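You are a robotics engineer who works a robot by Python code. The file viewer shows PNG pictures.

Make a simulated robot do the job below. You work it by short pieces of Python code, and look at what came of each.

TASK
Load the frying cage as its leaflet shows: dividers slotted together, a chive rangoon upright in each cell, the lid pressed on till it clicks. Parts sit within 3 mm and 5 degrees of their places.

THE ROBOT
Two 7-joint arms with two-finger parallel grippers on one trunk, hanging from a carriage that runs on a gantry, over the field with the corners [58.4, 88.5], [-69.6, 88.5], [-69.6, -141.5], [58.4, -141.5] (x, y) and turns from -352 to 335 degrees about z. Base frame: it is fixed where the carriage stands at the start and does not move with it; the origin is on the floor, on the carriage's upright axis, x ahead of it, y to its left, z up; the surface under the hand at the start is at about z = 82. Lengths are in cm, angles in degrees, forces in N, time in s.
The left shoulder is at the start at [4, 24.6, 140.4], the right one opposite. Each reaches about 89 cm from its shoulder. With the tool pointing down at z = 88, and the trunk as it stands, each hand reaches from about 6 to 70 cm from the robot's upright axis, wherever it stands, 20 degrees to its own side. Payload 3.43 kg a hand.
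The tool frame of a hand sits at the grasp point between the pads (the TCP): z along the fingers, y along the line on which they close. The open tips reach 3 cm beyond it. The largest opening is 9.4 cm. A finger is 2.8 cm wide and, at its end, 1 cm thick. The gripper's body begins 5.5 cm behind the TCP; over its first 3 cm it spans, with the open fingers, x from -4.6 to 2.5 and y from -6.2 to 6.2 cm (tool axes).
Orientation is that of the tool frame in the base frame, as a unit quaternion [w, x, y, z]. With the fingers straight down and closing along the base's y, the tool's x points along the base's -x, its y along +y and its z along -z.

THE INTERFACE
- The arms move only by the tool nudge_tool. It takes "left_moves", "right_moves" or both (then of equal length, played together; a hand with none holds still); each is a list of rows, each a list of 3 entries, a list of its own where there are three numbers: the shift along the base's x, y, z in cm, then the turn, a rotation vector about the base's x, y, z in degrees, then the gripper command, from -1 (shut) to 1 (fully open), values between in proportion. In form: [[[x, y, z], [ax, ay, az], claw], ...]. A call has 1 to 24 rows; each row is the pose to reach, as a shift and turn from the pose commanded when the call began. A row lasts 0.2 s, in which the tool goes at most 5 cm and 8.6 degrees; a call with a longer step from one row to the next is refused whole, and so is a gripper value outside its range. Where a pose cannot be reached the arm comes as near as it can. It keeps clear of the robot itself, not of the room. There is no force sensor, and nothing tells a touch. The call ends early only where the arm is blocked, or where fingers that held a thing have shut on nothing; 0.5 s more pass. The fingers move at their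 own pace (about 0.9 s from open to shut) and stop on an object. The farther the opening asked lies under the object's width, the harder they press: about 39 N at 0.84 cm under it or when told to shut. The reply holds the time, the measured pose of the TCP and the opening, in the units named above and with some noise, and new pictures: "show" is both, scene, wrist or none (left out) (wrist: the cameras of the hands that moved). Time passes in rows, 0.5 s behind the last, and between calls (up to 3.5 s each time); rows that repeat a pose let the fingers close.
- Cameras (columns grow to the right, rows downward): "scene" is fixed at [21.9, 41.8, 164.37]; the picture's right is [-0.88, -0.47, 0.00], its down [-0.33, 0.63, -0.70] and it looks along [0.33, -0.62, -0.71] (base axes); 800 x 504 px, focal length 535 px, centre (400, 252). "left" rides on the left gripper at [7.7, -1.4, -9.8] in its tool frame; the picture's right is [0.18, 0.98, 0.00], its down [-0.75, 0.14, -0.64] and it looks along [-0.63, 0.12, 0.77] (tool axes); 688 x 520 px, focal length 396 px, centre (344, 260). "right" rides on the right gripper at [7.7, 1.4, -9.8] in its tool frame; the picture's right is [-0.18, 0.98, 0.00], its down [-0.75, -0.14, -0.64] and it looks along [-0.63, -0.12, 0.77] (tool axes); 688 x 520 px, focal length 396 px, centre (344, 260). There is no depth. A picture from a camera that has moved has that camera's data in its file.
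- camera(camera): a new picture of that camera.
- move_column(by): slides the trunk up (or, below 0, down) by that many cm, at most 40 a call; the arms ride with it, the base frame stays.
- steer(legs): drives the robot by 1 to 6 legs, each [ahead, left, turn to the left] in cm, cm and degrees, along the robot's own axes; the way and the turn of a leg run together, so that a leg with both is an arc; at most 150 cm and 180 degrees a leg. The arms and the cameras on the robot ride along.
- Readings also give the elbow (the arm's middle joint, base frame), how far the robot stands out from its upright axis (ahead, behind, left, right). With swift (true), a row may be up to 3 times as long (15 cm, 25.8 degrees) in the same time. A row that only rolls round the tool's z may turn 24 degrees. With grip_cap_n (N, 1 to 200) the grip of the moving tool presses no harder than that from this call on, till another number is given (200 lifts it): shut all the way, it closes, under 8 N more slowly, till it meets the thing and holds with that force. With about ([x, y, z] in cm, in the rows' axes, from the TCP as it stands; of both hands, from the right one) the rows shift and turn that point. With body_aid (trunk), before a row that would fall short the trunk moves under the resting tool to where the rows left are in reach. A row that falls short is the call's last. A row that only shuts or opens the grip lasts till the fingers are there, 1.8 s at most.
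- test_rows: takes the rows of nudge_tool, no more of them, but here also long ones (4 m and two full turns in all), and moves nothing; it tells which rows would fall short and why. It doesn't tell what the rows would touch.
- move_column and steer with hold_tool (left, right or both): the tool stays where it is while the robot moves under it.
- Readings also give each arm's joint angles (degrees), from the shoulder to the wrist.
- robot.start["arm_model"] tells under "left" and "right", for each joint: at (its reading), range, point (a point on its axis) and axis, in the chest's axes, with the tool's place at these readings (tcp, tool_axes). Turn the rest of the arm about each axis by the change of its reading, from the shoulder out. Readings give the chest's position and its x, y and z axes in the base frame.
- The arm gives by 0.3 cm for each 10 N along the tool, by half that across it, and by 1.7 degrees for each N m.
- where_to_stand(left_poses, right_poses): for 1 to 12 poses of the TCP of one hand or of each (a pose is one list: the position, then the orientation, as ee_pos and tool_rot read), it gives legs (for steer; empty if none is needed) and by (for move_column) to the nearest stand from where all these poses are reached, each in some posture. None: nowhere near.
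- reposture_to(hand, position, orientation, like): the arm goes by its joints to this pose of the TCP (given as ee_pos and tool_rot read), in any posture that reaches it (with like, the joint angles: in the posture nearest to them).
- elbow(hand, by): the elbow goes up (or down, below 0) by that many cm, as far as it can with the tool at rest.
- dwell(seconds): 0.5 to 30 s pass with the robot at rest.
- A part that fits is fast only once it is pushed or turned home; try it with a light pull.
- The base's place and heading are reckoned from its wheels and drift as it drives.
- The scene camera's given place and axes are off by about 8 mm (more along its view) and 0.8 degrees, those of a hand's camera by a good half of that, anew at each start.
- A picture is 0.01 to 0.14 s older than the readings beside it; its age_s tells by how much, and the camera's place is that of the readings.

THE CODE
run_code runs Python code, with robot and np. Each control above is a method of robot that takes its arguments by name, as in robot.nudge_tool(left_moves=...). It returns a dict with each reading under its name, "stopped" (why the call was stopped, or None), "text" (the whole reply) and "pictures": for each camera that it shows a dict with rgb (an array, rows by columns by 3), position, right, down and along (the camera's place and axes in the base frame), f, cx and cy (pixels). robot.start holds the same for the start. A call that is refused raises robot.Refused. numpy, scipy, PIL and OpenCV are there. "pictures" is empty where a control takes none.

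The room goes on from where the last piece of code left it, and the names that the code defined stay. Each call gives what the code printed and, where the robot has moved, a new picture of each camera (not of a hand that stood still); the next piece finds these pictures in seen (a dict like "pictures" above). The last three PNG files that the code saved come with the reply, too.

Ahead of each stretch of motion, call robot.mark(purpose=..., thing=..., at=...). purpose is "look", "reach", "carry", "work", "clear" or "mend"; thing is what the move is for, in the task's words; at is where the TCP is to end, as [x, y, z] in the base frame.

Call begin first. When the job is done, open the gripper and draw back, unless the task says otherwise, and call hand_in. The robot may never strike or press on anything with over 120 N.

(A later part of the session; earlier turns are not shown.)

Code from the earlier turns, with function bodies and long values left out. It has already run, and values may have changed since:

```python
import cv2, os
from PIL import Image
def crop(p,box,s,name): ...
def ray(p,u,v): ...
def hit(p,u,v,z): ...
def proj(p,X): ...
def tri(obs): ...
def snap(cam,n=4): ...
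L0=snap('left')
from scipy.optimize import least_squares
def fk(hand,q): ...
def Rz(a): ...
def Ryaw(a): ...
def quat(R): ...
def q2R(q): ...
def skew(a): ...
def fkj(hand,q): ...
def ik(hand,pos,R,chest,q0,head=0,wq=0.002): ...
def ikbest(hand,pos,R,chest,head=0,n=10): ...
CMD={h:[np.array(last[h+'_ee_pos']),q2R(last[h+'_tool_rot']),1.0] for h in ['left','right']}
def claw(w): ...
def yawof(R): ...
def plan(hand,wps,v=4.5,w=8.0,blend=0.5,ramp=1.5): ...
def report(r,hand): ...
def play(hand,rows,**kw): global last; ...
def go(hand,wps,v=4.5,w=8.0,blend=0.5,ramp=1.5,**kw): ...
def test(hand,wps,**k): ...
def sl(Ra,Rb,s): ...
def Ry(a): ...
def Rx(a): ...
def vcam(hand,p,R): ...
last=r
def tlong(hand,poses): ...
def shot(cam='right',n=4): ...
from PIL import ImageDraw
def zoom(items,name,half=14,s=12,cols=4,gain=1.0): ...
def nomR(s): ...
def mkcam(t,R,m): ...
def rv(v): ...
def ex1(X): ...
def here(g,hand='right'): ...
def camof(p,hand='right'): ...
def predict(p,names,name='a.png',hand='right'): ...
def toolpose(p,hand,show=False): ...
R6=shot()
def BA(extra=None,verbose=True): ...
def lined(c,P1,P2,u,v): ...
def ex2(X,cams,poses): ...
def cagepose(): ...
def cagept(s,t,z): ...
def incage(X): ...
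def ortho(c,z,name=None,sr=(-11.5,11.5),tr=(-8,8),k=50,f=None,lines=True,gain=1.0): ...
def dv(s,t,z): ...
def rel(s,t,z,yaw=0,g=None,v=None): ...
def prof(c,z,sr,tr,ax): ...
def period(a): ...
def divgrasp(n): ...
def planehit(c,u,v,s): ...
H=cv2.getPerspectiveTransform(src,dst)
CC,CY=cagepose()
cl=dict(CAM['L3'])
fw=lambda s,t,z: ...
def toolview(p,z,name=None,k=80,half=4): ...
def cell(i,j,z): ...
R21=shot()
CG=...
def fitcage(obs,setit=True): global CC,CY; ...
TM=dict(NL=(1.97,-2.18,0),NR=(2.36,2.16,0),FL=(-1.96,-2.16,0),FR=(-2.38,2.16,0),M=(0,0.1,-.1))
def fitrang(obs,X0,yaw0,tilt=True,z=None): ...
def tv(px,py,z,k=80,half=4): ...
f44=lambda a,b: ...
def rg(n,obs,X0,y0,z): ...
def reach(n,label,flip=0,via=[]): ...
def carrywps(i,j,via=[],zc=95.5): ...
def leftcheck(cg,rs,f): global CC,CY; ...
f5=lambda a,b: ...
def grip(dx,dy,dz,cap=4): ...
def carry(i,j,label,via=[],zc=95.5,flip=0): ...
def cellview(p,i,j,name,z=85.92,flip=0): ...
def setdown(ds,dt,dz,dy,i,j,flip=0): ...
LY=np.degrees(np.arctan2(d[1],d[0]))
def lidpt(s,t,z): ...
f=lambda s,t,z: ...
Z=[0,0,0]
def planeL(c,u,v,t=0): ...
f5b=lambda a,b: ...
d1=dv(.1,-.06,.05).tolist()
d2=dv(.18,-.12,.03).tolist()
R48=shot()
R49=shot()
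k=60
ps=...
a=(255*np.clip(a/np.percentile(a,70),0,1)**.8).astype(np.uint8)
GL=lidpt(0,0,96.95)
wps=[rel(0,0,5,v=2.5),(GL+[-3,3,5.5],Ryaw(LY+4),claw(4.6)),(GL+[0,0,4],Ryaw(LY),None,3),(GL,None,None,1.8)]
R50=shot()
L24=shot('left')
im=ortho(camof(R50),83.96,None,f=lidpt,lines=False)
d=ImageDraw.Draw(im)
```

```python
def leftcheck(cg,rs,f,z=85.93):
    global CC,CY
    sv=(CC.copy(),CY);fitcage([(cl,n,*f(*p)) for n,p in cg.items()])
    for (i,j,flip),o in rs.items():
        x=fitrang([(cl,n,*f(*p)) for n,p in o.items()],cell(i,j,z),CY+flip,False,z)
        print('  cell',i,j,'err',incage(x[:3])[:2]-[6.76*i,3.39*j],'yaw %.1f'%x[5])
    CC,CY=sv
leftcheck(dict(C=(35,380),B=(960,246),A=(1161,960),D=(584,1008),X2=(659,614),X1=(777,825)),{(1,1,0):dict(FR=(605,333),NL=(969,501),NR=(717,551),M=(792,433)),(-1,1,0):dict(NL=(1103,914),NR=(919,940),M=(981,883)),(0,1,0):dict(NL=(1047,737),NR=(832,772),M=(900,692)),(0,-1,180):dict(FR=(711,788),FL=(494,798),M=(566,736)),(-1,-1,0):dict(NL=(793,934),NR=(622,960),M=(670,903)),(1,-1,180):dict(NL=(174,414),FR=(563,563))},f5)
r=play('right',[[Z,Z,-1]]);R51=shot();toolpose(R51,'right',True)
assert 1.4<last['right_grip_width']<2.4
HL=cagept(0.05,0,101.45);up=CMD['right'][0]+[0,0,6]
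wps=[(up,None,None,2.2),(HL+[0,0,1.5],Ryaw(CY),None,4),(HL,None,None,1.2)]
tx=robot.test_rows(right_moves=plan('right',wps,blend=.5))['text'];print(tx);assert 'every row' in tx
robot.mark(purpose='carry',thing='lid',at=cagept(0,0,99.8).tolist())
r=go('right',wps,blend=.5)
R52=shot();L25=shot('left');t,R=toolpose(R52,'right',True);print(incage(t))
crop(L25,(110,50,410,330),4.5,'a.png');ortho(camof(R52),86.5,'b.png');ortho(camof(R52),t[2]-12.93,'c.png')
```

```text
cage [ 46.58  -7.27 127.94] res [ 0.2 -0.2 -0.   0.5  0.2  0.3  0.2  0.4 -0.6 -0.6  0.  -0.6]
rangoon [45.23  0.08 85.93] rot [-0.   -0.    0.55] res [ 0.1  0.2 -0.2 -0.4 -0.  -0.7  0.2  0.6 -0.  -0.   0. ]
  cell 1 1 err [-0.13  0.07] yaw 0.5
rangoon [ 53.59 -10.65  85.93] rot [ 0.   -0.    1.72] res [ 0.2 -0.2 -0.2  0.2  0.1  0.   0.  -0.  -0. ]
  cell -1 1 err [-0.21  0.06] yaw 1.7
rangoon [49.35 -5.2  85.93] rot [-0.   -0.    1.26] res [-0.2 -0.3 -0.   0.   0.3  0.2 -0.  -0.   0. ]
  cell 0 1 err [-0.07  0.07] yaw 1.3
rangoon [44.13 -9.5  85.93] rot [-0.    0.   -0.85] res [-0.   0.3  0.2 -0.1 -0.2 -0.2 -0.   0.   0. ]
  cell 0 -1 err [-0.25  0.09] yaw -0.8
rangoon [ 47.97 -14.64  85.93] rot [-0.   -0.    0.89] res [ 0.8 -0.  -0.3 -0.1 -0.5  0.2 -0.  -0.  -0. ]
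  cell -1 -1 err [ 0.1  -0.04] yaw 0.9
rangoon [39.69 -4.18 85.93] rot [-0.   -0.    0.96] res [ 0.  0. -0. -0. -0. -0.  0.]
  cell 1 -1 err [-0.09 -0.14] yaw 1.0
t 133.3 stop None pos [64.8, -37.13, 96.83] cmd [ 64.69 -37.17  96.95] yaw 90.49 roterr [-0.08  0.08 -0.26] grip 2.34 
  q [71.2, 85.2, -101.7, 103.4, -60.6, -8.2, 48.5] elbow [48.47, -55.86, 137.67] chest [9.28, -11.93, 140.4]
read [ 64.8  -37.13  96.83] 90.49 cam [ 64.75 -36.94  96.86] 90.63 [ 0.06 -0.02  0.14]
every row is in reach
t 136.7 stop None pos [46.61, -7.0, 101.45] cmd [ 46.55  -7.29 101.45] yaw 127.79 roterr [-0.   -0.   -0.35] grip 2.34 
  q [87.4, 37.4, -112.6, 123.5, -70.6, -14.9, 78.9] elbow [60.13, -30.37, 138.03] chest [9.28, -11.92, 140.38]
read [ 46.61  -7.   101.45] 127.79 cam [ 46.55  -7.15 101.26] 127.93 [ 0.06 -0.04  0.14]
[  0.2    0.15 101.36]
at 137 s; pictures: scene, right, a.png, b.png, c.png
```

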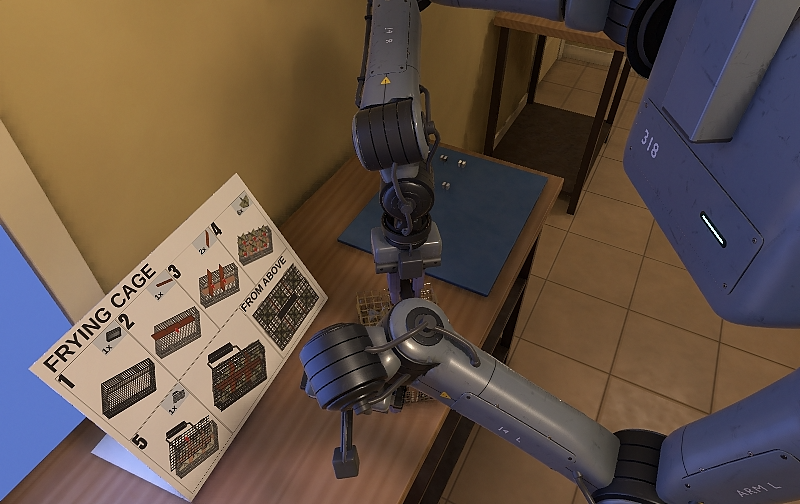

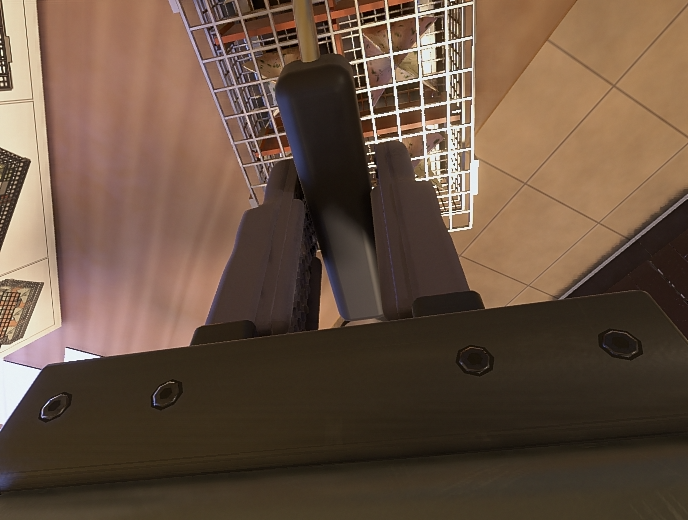

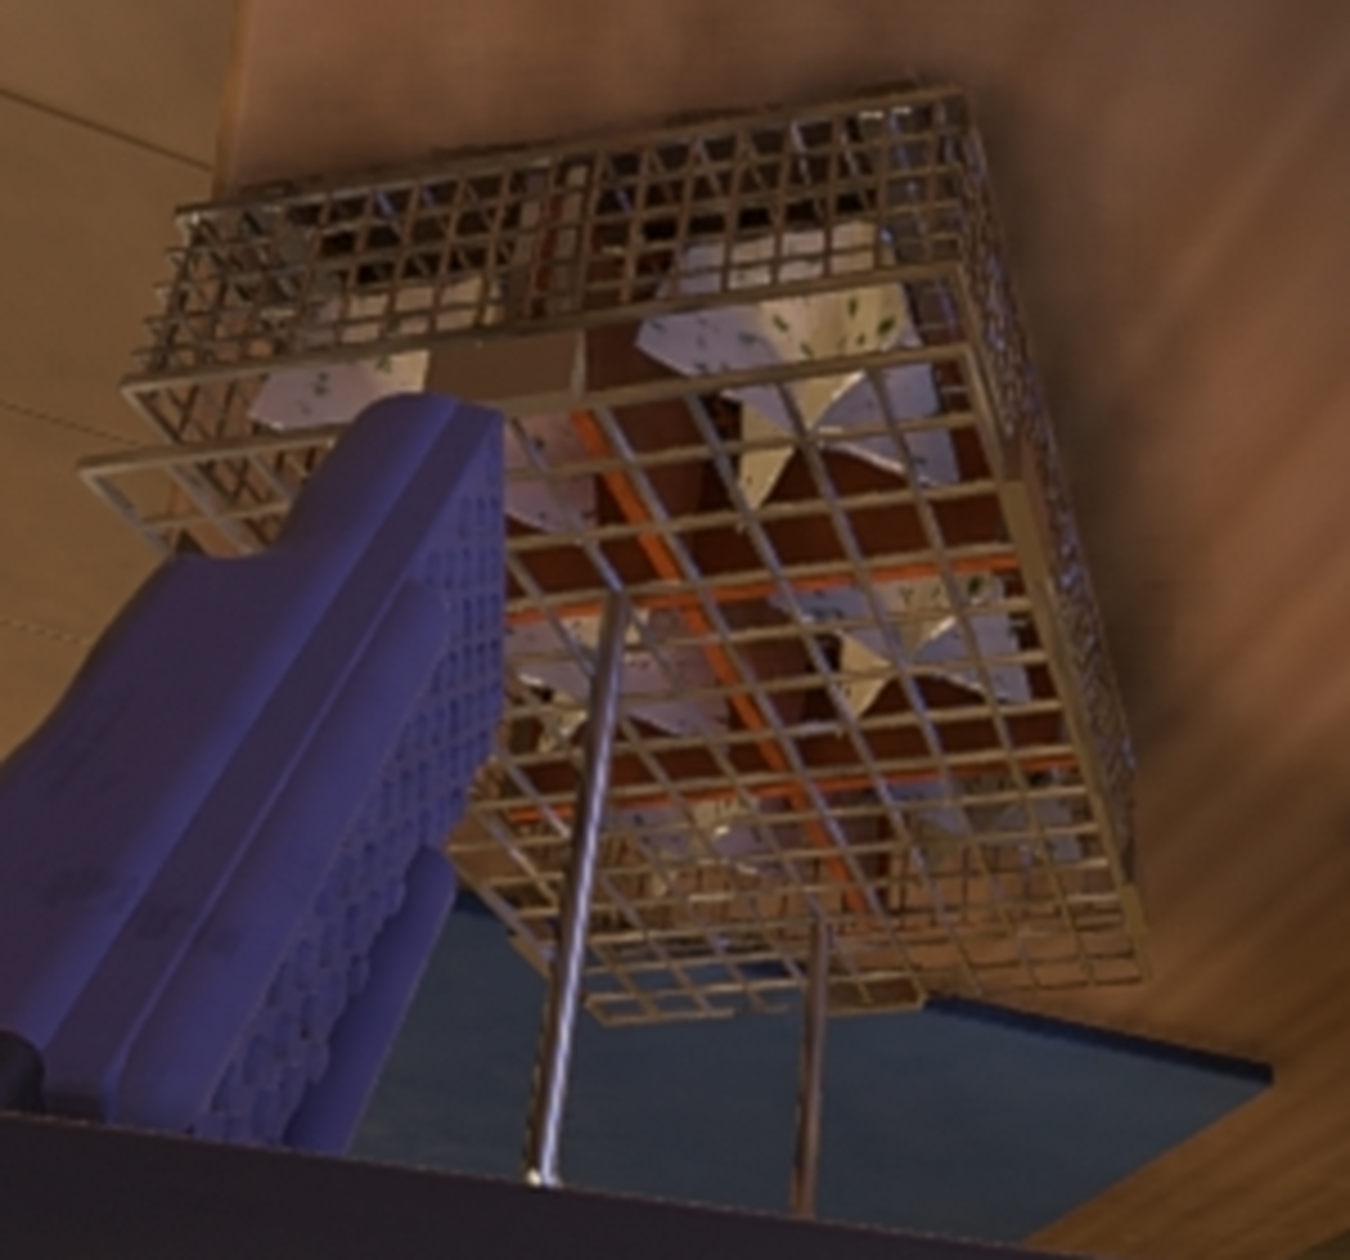

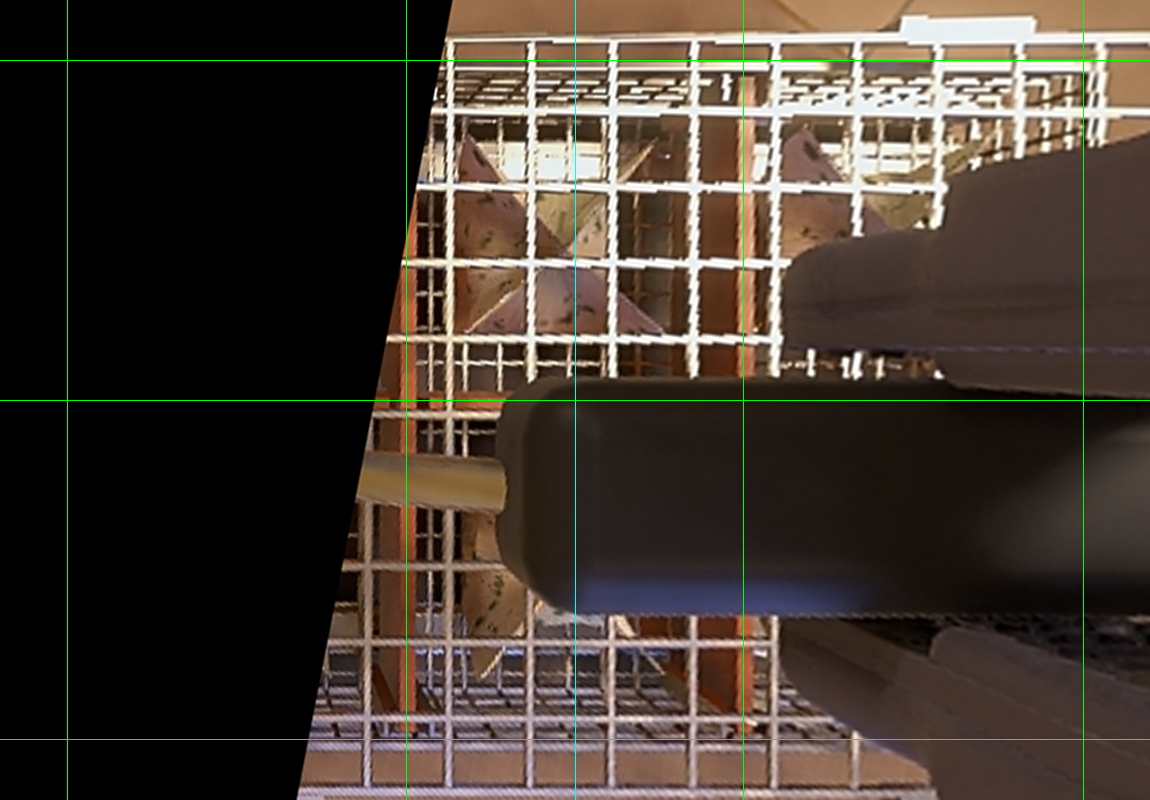

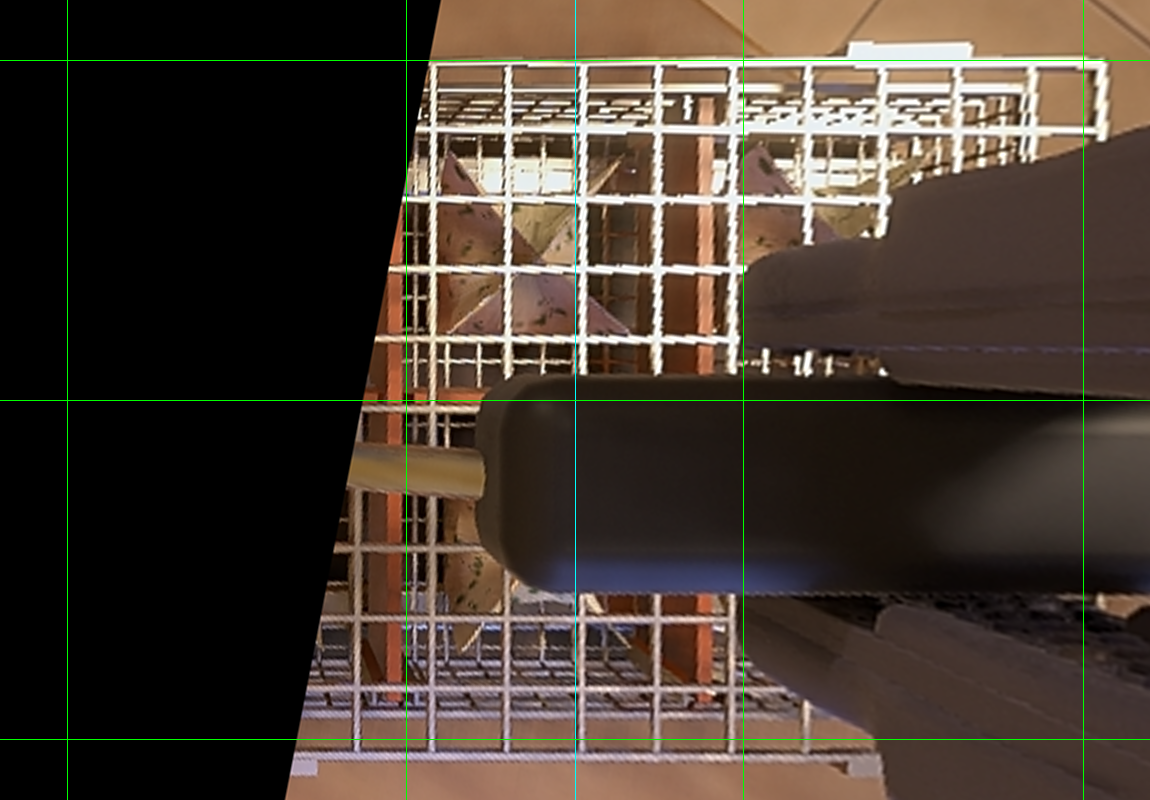

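```python
LD=dict(A=(-10.34,6.96),B=(10.34,6.96),C=(10.34,-6.96),D=(-10.34,-6.96))
def fitlid(obs,z0):
    def P(x,st): 
        v=rv(x[3:])@[st[0],-st[1],0];return cagept(x[0]+v[0],x[1]-v[1],x[2]+v[2])
    r=least_squares(lambda x:np.r_[np.concatenate([proj(c,P(x,LD.get(n,n)))-[u,v] for c,n,u,v in obs]),x[3:5]/1.0],[0,0,z0,0,0,0])
    print('lid',r.x,'res',r.fun.round(1));return r.x
def recam(c,obs):
    def mk(x):
        R=rv(x[3:]);return dict(c,position=c['position']+x[:3],right=R@c['right'],down=R@c['down'],along=R@c['along'])
    r=least_squares(lambda x:np.r_[np.concatenate([proj(mk(x),cagept(*CG.get(n,n)))-[u,v] for n,u,v in obs])/.4,x/([.12]*3+[.12]*3)],np.zeros(6));print('recam',r.x,(r.fun[:-6]*.4).round(1));return mk(r.x)
f45=lambda a,b:(110+a/4.5,50+b/4.5)
cl2=recam(cl,[(n,*f5(*p)) for n,p in dict(C=(35,380),B=(960,246),A=(1161,960),D=(584,1008),X2=(659,614),X1=(777,825)).items()])
print(proj(cl2,[cagept(*CG[n]) for n in 'CB']),f45(122,387),f45(954,266))
c52=camof(R52);zl=t[2]-12.93
op=lambda x,y,z:proj(c52,cagept(x/50-11.5,y/50-8,z))
cr=recam(c52,[((-3.36,6.79,86.5),*op(408,746,86.5)),((3.39,6.79,86.5),*op(745,746,86.5)),((3.39,-6.79,86.5),*op(748,66,86.5)),((10.17,-6.79,86.56),*op(1088,65,86.5))])
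oL=[(cl2,'C',*f45(80,469)),(cl2,'B',*f45(966,348)),(cl2,'A',*f45(1147,983)),(cl2,'D',*f45(603,1023))]
oR=[(cr,(0,-6.94),*op(584,62,zl)),(cr,(0,6.94),*op(582,757,zl)),(cr,'C',*op(1104,61,zl))]
fitlid(oL,zl);x=fitlid(oL+oR,zl)
cellview(R52,0,-1,'a.png',85.98,1)
```

```text
recam [-0.06 -0.08 -0.02 -0.   -0.02  0.12] [ 0.1  0.  -0.2  0.4  0.3  0.3  0.4  0.4 -0.6 -0.6  0.1 -0.6]
[[137.09 136.01]
 [321.78 109.62]] (137.11111111111111, 136.0) (322.0, 109.11111111111111)
recam [-0.07 -0.08 -0.04 -0.01  0.01  0.07] [ 0.1 -0.   0.1  0.3  0.  -0.4 -0.2  0.1]
lid [ 0.03  0.05 88.45  0.16  0.17 -0.28] res [-0.1 -0.3  0.   0.3 -0.2 -0.3  0.3  0.3  0.2  0.2]
lid [ 0.1   0.08 88.49  0.05  0.08 -0.19] res [-0.8 -0.3 -0.2  0.2  0.1 -0.3  0.4  0.2  0.4  0.  -0.6 -0.2 -0.4 -0.1
  0.1  0.1]
at 137 s; pictures: a.png
```

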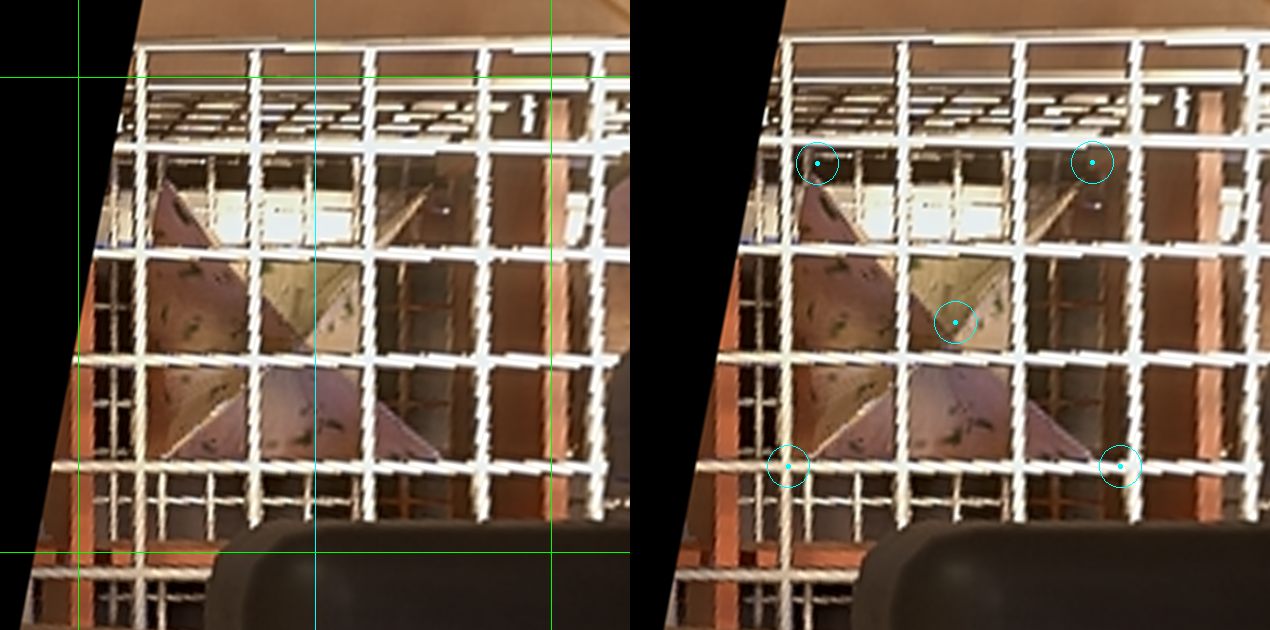

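```python
cr['rgb']=R52['rgb'];cl2['rgb']=L24['rgb']
def cv2view(cs,i,j,name,z,flip,k=75,half=4.2):
    s0,t0=6.75*i,3.375*j;sg=-1 if flip else 1;W=int(2*half*k);M=Image.new('RGB',((W+8)*len(cs),W))
    for n,c in enumerate(cs):
        im=ortho(c,z,None,(s0-half,s0+half),(t0-half,t0+half),k,lines=False)
        im=Image.fromarray((255*(np.asarray(im)/255.)**.7).astype(np.uint8));d=ImageDraw.Draw(im)
        for nm,a in TM.items():
            if nm=='M': a=(0,0)
            x=(half-sg*a[0])*k;y=(half-sg*a[1])*k;d.ellipse([x-.3*k,y-.3*k,x+.3*k,y+.3*k],outline=(0,255,255));d.ellipse([x-1,y-1,x+1,y+1],fill=(0,255,255))
        M.paste(im,(n*(W+8),0))
    M.save(name)
cv2view([cr,cl2],0,-1,'a.png',86.0,1)
crop(R21,(0,40,100,310),5,'b.png');crop(R6,(0,15,100,265),5,'c.png')
```

```text
at 137 s; pictures: a.png, b.png, c.png
```

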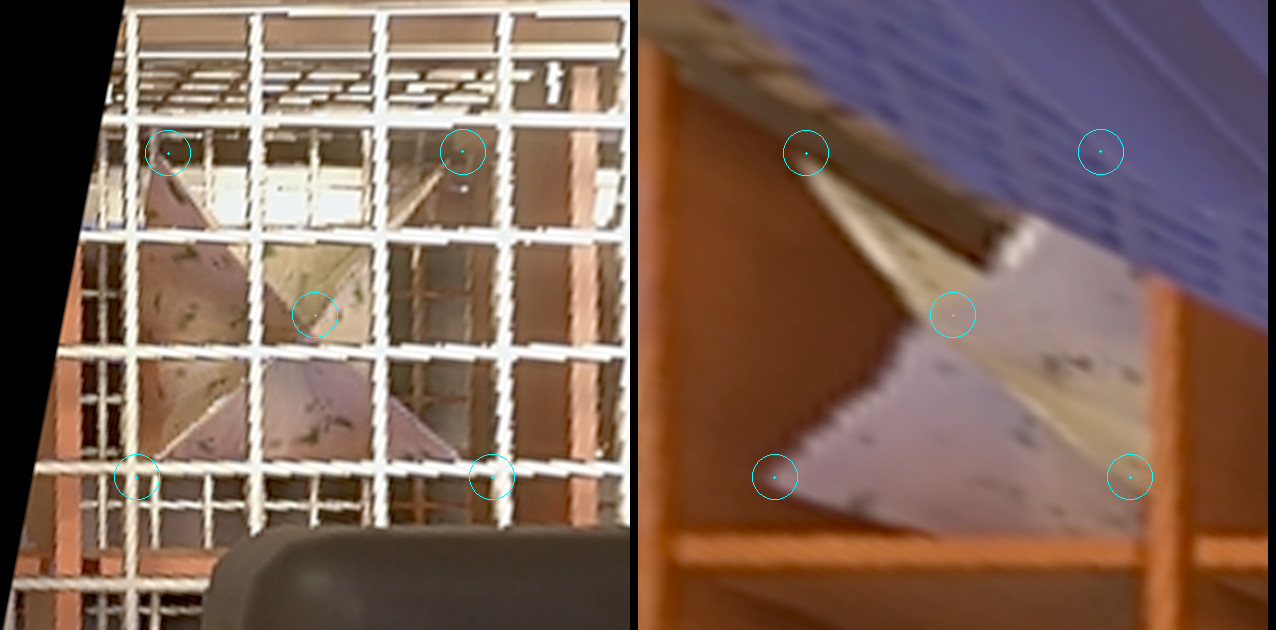

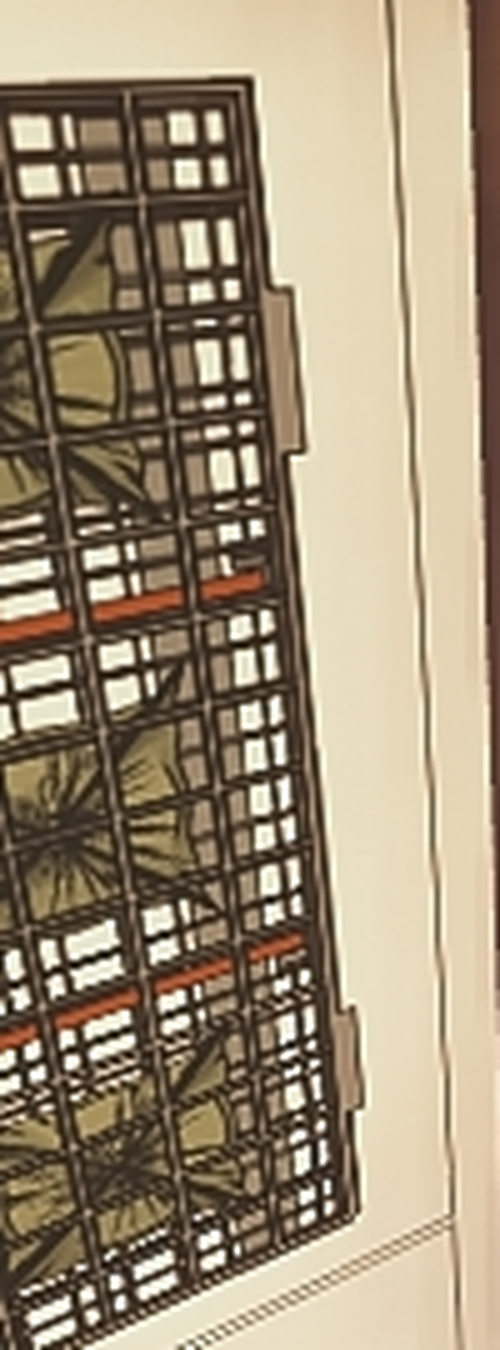

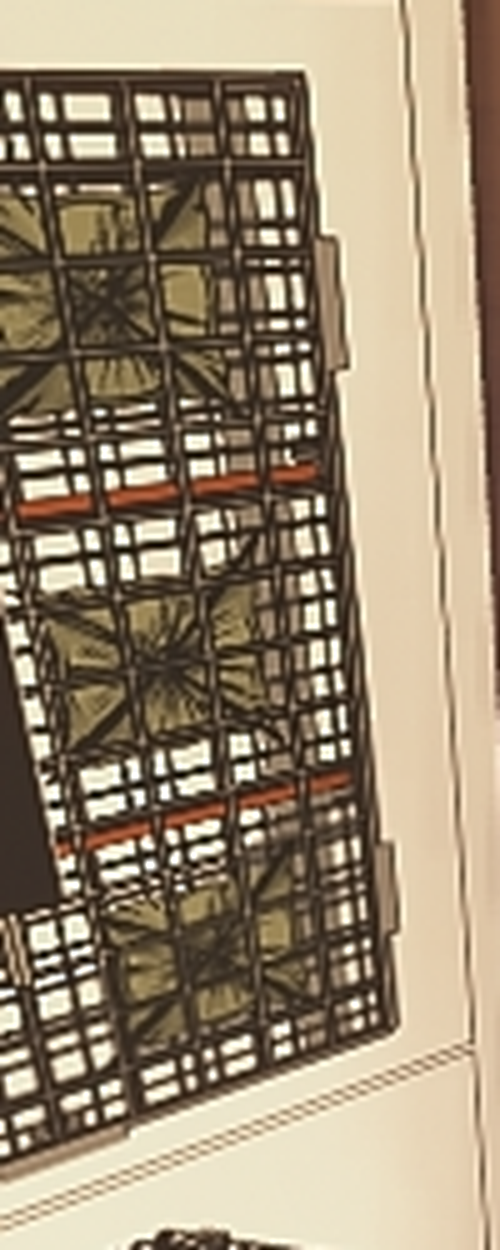

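```python
src=np.float32([[x/5,15+y/5] for x,y in [(300,78),(395,1025),(33,80),(127,1100),(133,167),(48,169),(230,166)]])
dst=np.float32([(-10.3,6.92),(10.3,6.92),(-10.3,2.78),(10.3,1.39),(-8.9,4.17),(-8.9,2.78),(-8.9,5.56)])
k=62;dpx=(dst*[1,-1]+[11,7.8])*k
H2,_=cv2.findHomography(src-.5,dpx)
a=cv2.warpPerspective(R6['rgb'],H2,(22*k,8*k),flags=cv2.INTER_LANCZOS4);im=Image.fromarray((255*(a/255.)**.6).astype(np.uint8));d=ImageDraw.Draw(im)
for s in (-6.75,0,6.75):
    x=(11+s)*k;y=(7.8-3.375)*k;d.ellipse([x-.3*k,y-.3*k,x+.3*k,y+.3*k],outline=(0,255,255))
    for tt in (1.39,2.78,4.17,5.56): d.line([(x-25,(7.8-tt)*k),(x+25,(7.8-tt)*k)],fill=(0,255,0))
im.save('a.png')
im=ortho(cl2,86.05,None,k=58,lines=False);d=ImageDraw.Draw(im)
for i in (-1,0,1):
    for j in (-1,1):
        x=(11.5+6.75*i)*58;y=(8+3.375*j)*58;d.ellipse([x-17.4,y-17.4,x+17.4,y+17.4],outline=(0,255,255));d.ellipse([x-1,y-1,x+1,y+1],fill=(0,255,255))
        sg=-1 if (i,j) in ((0,-1),(1,-1)) else 1
        for nm in ('NL','NR','FL','FR'):
            a=TM[nm];xx=x-sg*a[0]*58;yy=y-sg*(a[1]-.15)*58;d.ellipse([xx-2,yy-2,xx+2,yy+2],fill=(0,255,0))
im.save('b.png')
```

```text
at 137 s; pictures: a.png, b.png
```

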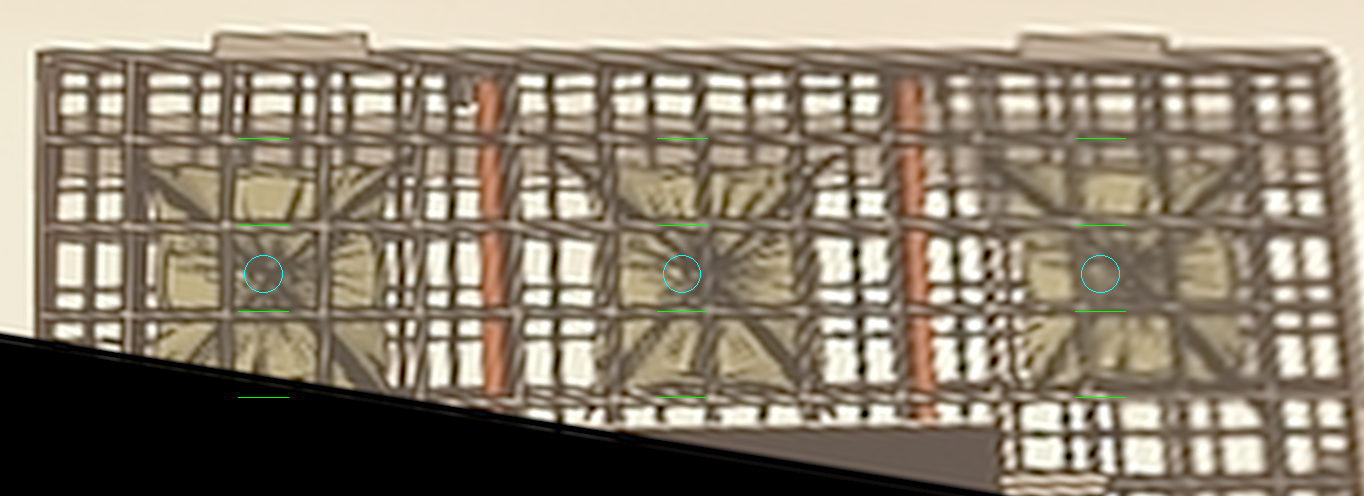

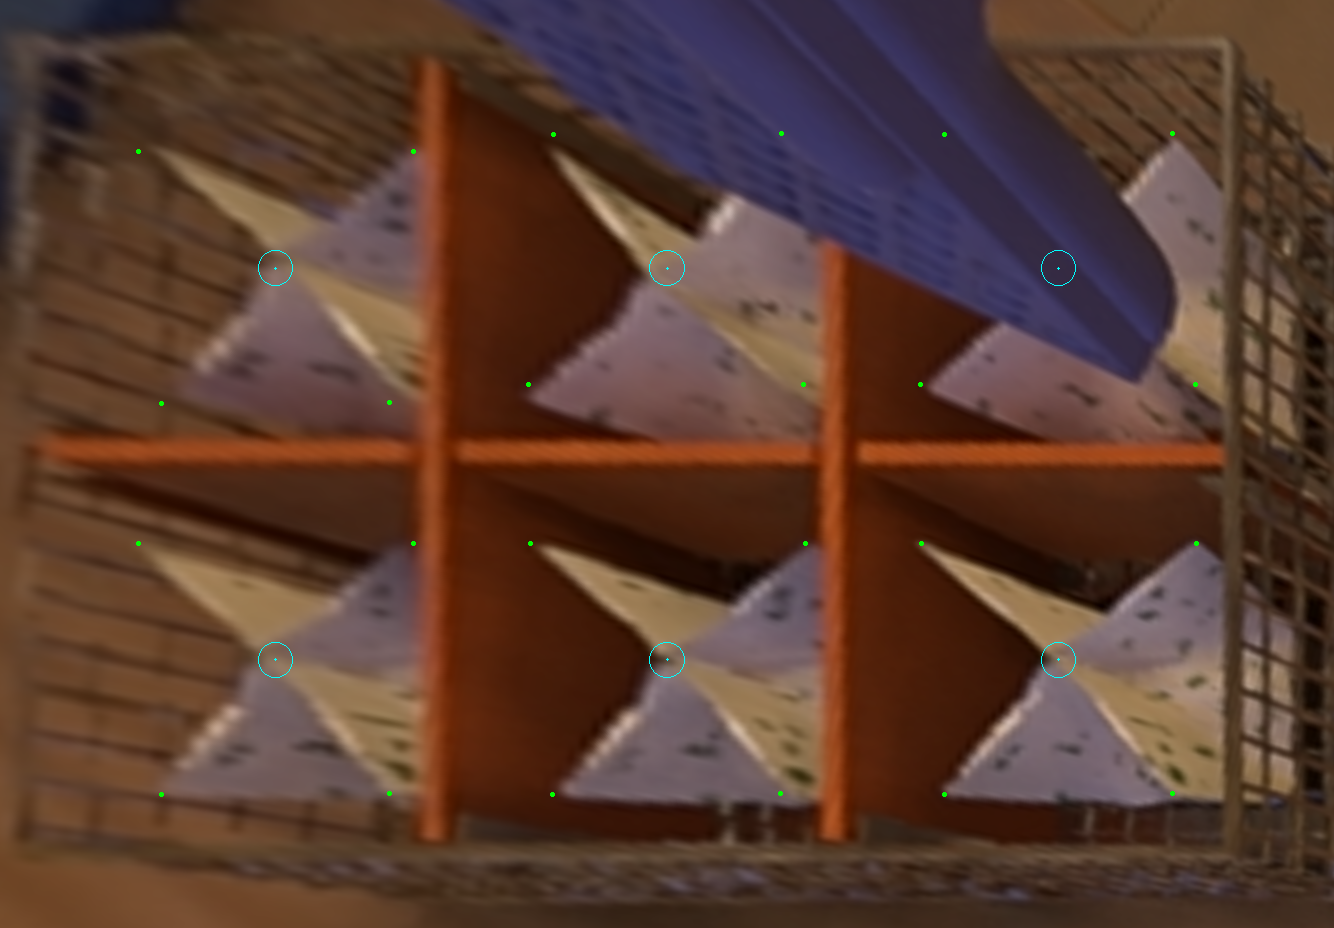

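```python
PL=np.array([52,-40.5,96.85])
robot.mark(purpose='mend',thing='lid',at=PL.tolist())
wps=[rel(0,0,1.5,v=1.5),(PL+[0,0,5.5],None,None,4),(PL+[0,0,.8],None,None,2),(PL,None,None,.7)]
rows=plan('right',wps,blend=.4);tx=robot.test_rows(right_moves=rows)['text'];print(tx);assert 'every row' in tx
rows.append([rows[-1][0],rows[-1][1],claw(3.9)])
r=play('right',rows);R53=shot();toolpose(R53,'right',True)
```

```text
every row is in reach
t 140.5 stop None pos [52.0, -40.31, 96.74] cmd [ 52.   -40.5   96.85] yaw 127.79 roterr [ 0.1  -0.05 -0.35] grip 3.9 
  q [85.0, 102.2, -123.4, 124.4, -56.2, -19.6, 10.9] elbow [40.3, -61.07, 139.06] chest [9.26, -11.83, 140.15]
read [ 52.   -40.31  96.74] 127.79 cam [ 51.95 -40.42  96.69] 127.93 [-0.01 -0.    0.14]
at 140 s; pictures: scene, right
```

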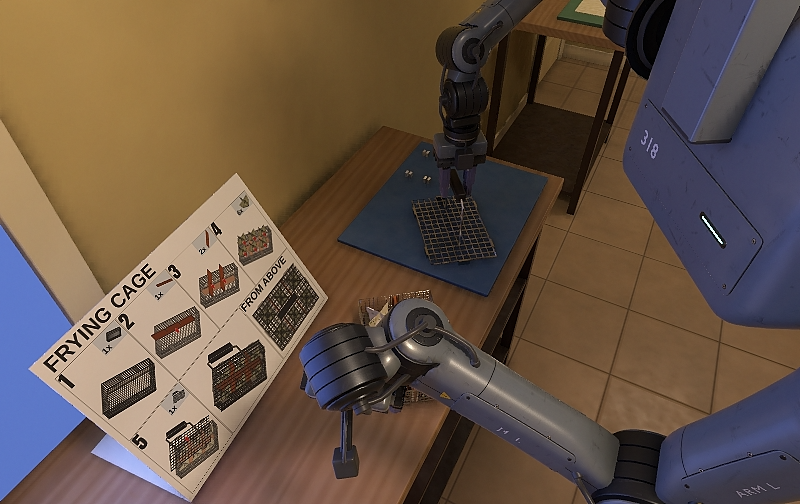

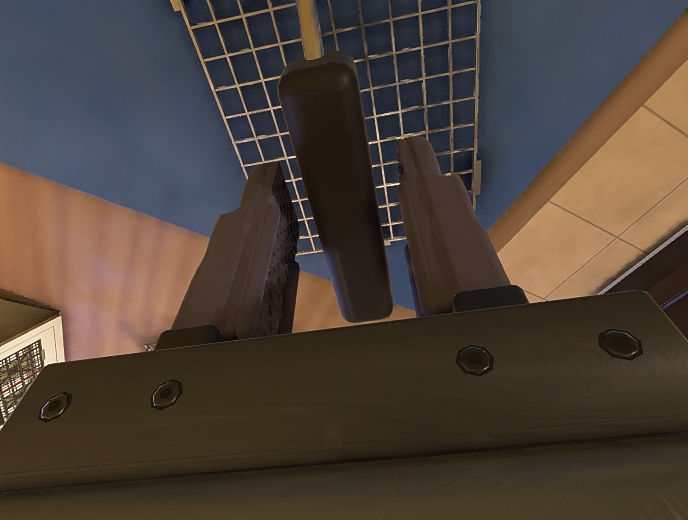

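```python
robot.mark(purpose='mend',thing='chive rangoon 5',at=cell(0,-1,88).tolist())
o=dv(-.03,-.1,0)
wps=[rel(0,0,5,v=2.5),((49,-29,101.5),None,None),(cell(0,-1,93)+o,None,None),(cell(0,-1,90.2)+o,None,None,1.5)]
test('right',wps,blend=.45);r=go('right',wps,blend=.45)
R54=shot();print(incage(toolpose(R54,'right',True)[0]));cellview(R54,0,-1,'a.png',85.97,1);ortho(camof(R54),86.56,'b.png')
```

```text
13 every row is in reach
t 143.4 stop None pos [43.88, -9.38, 90.06] cmd [43.86 -9.5  90.2 ] yaw 127.79 roterr [ 0.1  -0.05 -0.35] grip 3.9 
  q [71.9, 36.0, -117.6, 114.0, -59.5, -28.4, 68.9] elbow [58.51, -30.62, 130.15] chest [9.19, -11.95, 140.4]
read [43.88 -9.38 90.06] 127.79 cam [43.81 -9.54 90.14] 127.82 [-0.2  -0.06  0.03]
[ 0.01 -3.47 90.1 ]
at 143 s; pictures: scene, right, a.png, b.png
```

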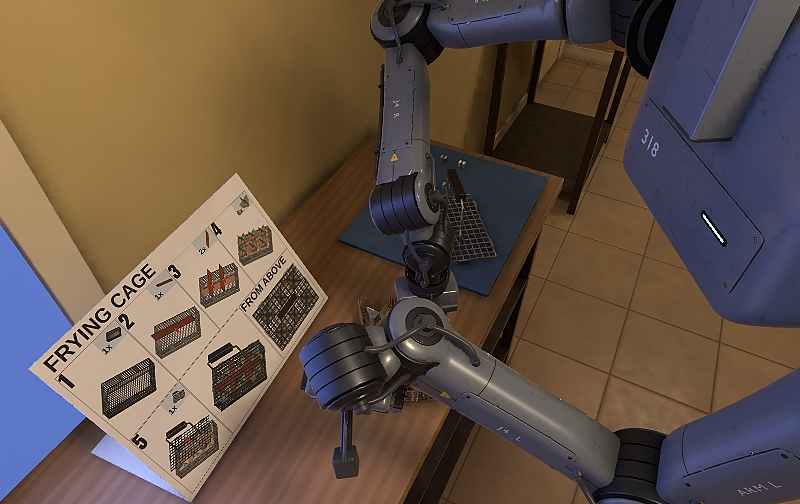

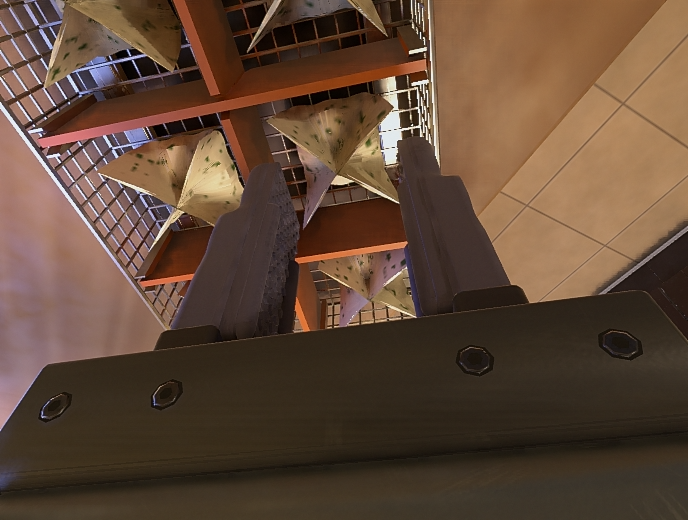

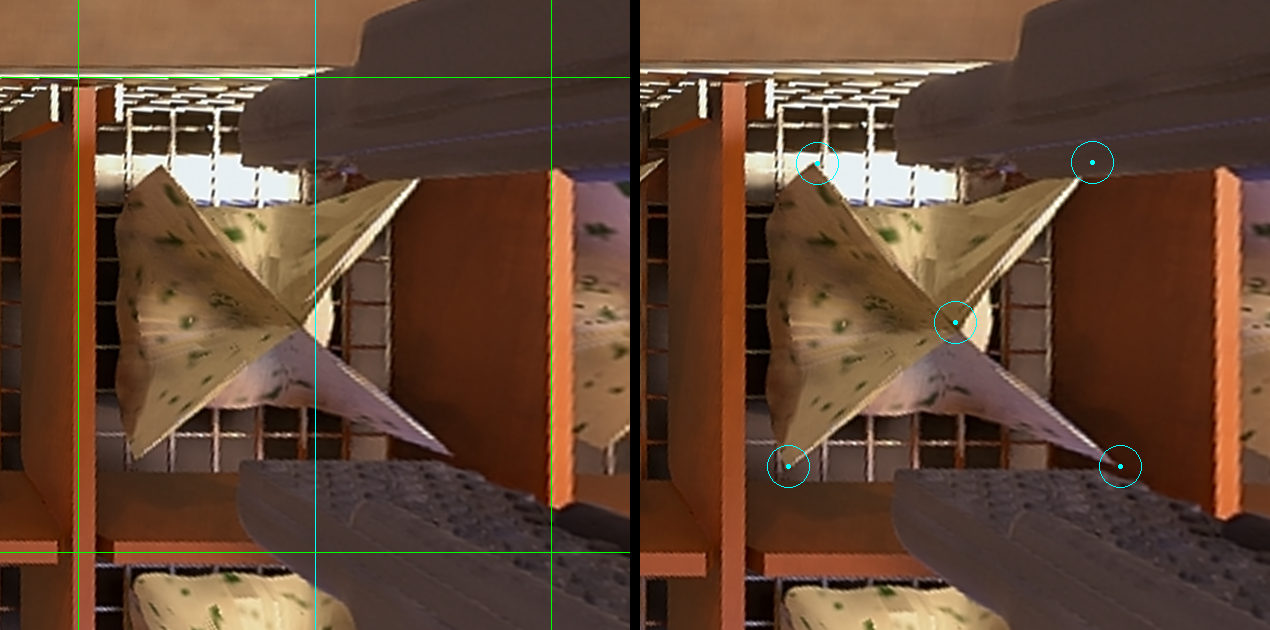

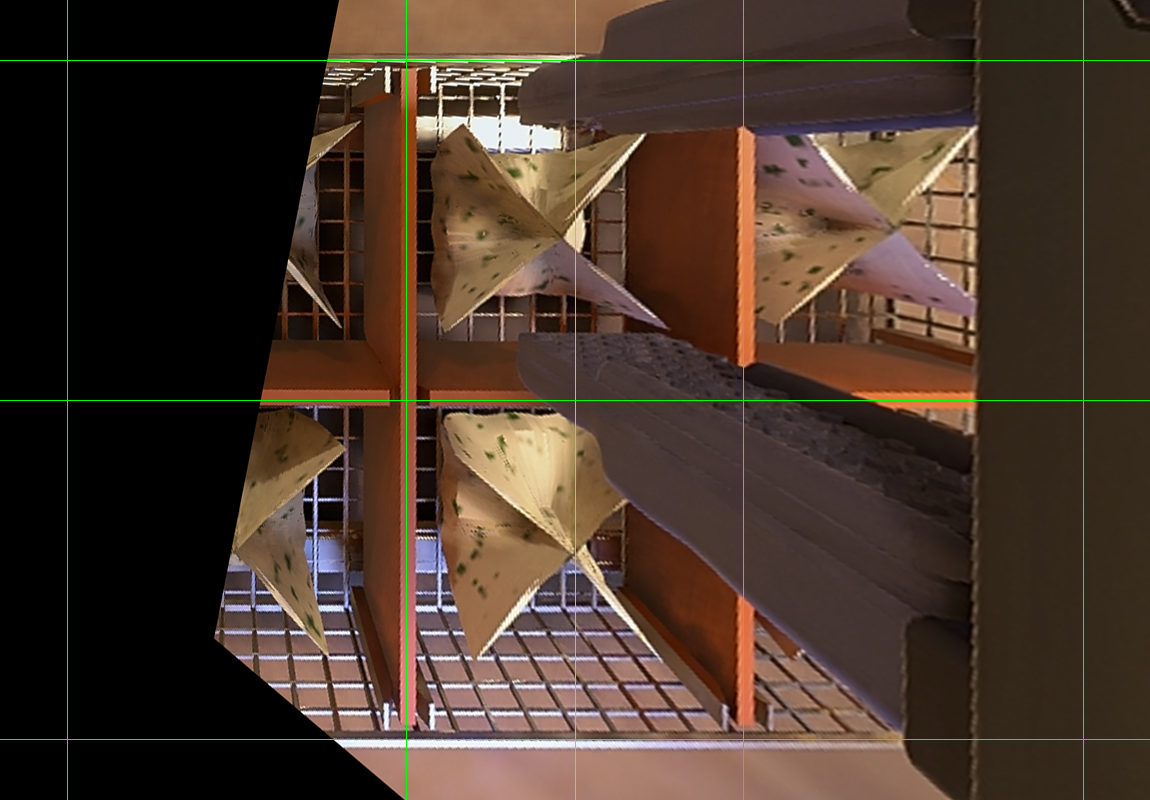

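```python
r=go('right',[rel(.03,-.06,-2.08,v=.9)])
R55=shot();print(incage(toolpose(R55,'right',True)[0]));cellview(R55,0,-1,'a.png',85.97,1);toolview(R55,2.06,'b.png')
```

```text
t 144.6 stop None pos [43.78, -9.4, 88.16] cmd [43.79 -9.52 88.12] yaw 127.79 roterr [ 0.1  -0.05 -0.35] grip 3.9 
  q [69.7, 35.2, -118.2, 111.2, -57.0, -29.3, 66.4] elbow [57.89, -30.4, 128.71] chest [9.19, -11.95, 140.4]
read [43.78 -9.4  88.16] 127.79 cam [43.74 -9.59 88.13] 127.90 [-0.19  0.    0.11]
[ 0.04 -3.56 88.14]
at 145 s; pictures: scene, right, a.png, b.png
```

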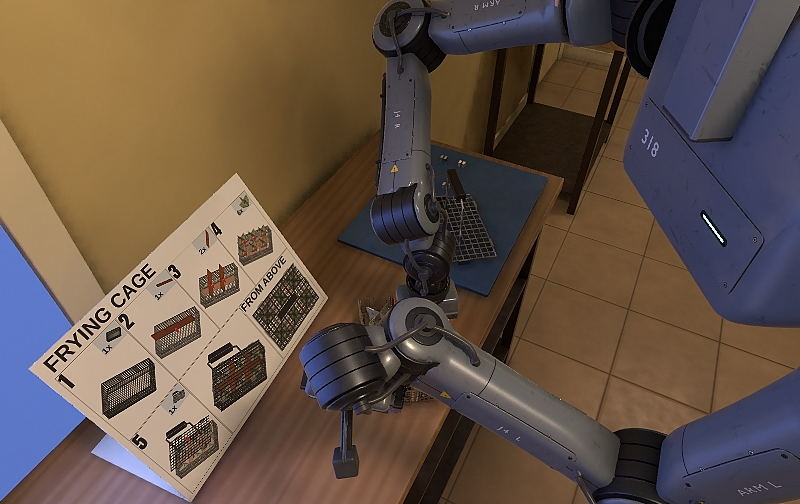

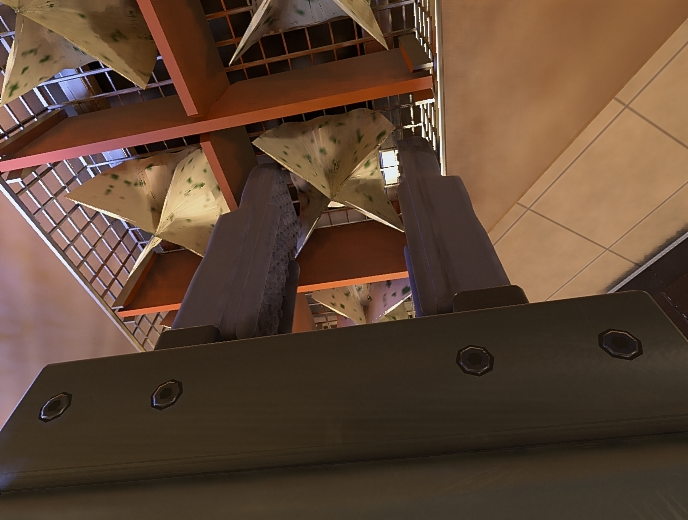

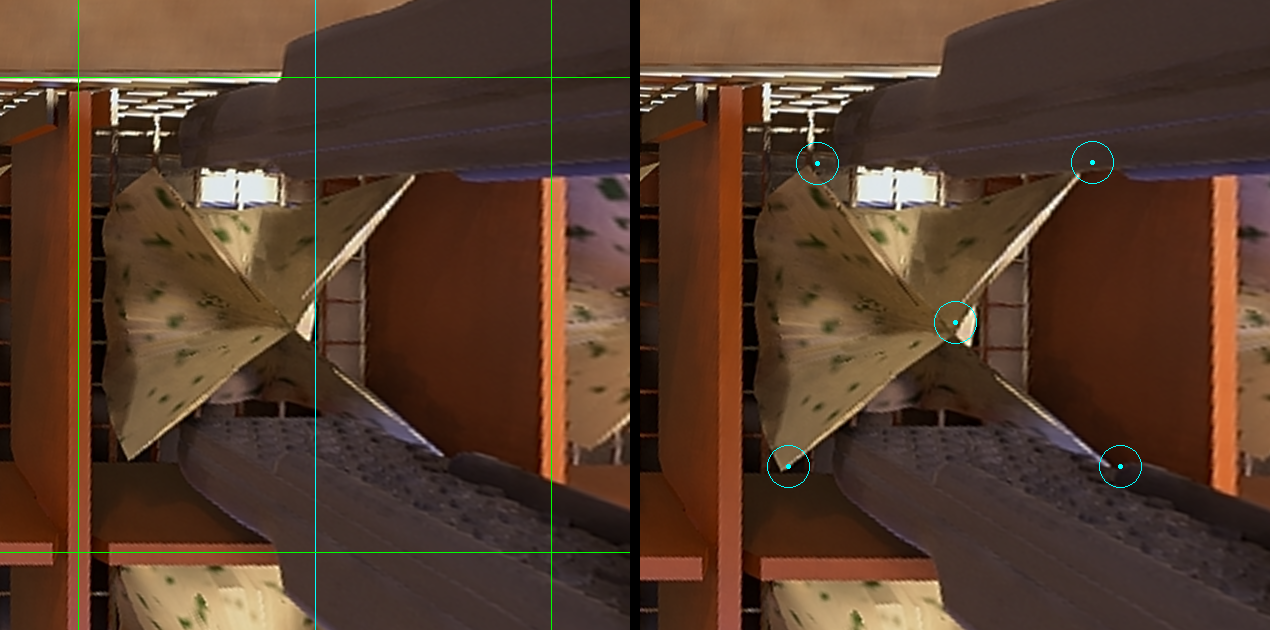

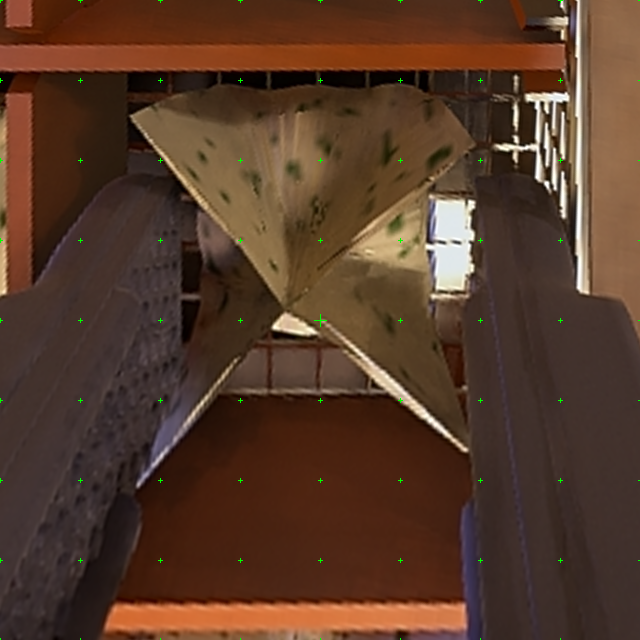

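```python
r=play('right',[[Z,Z,-1],[Z,Z,claw(3.9)]],grip_cap_n=4)
R56=shot();print(incage(toolpose(R56,'right',True)[0]));cellview(R56,0,-1,'a.png',85.97,1);cellview(R56,-1,-1,'b.png',85.97,0);cellview(R54,1,-1,'c.png',85.97,1)
```

```text
t 146.1 stop None pos [43.77, -9.41, 88.14] cmd [43.79 -9.52 88.12] yaw 127.79 roterr [ 0.1  -0.05 -0.35] grip 3.91 
  q [69.7, 35.3, -118.2, 111.2, -57.0, -29.3, 66.3] elbow [57.89, -30.4, 128.71] chest [9.19, -11.94, 140.4]
read [43.77 -9.41 88.14] 127.79 cam [43.73 -9.6  88.11] 127.90 [-0.17  0.    0.11]
[ 0.04 -3.58 88.12]
at 146 s; pictures: scene, a.png, b.png, c.png
```

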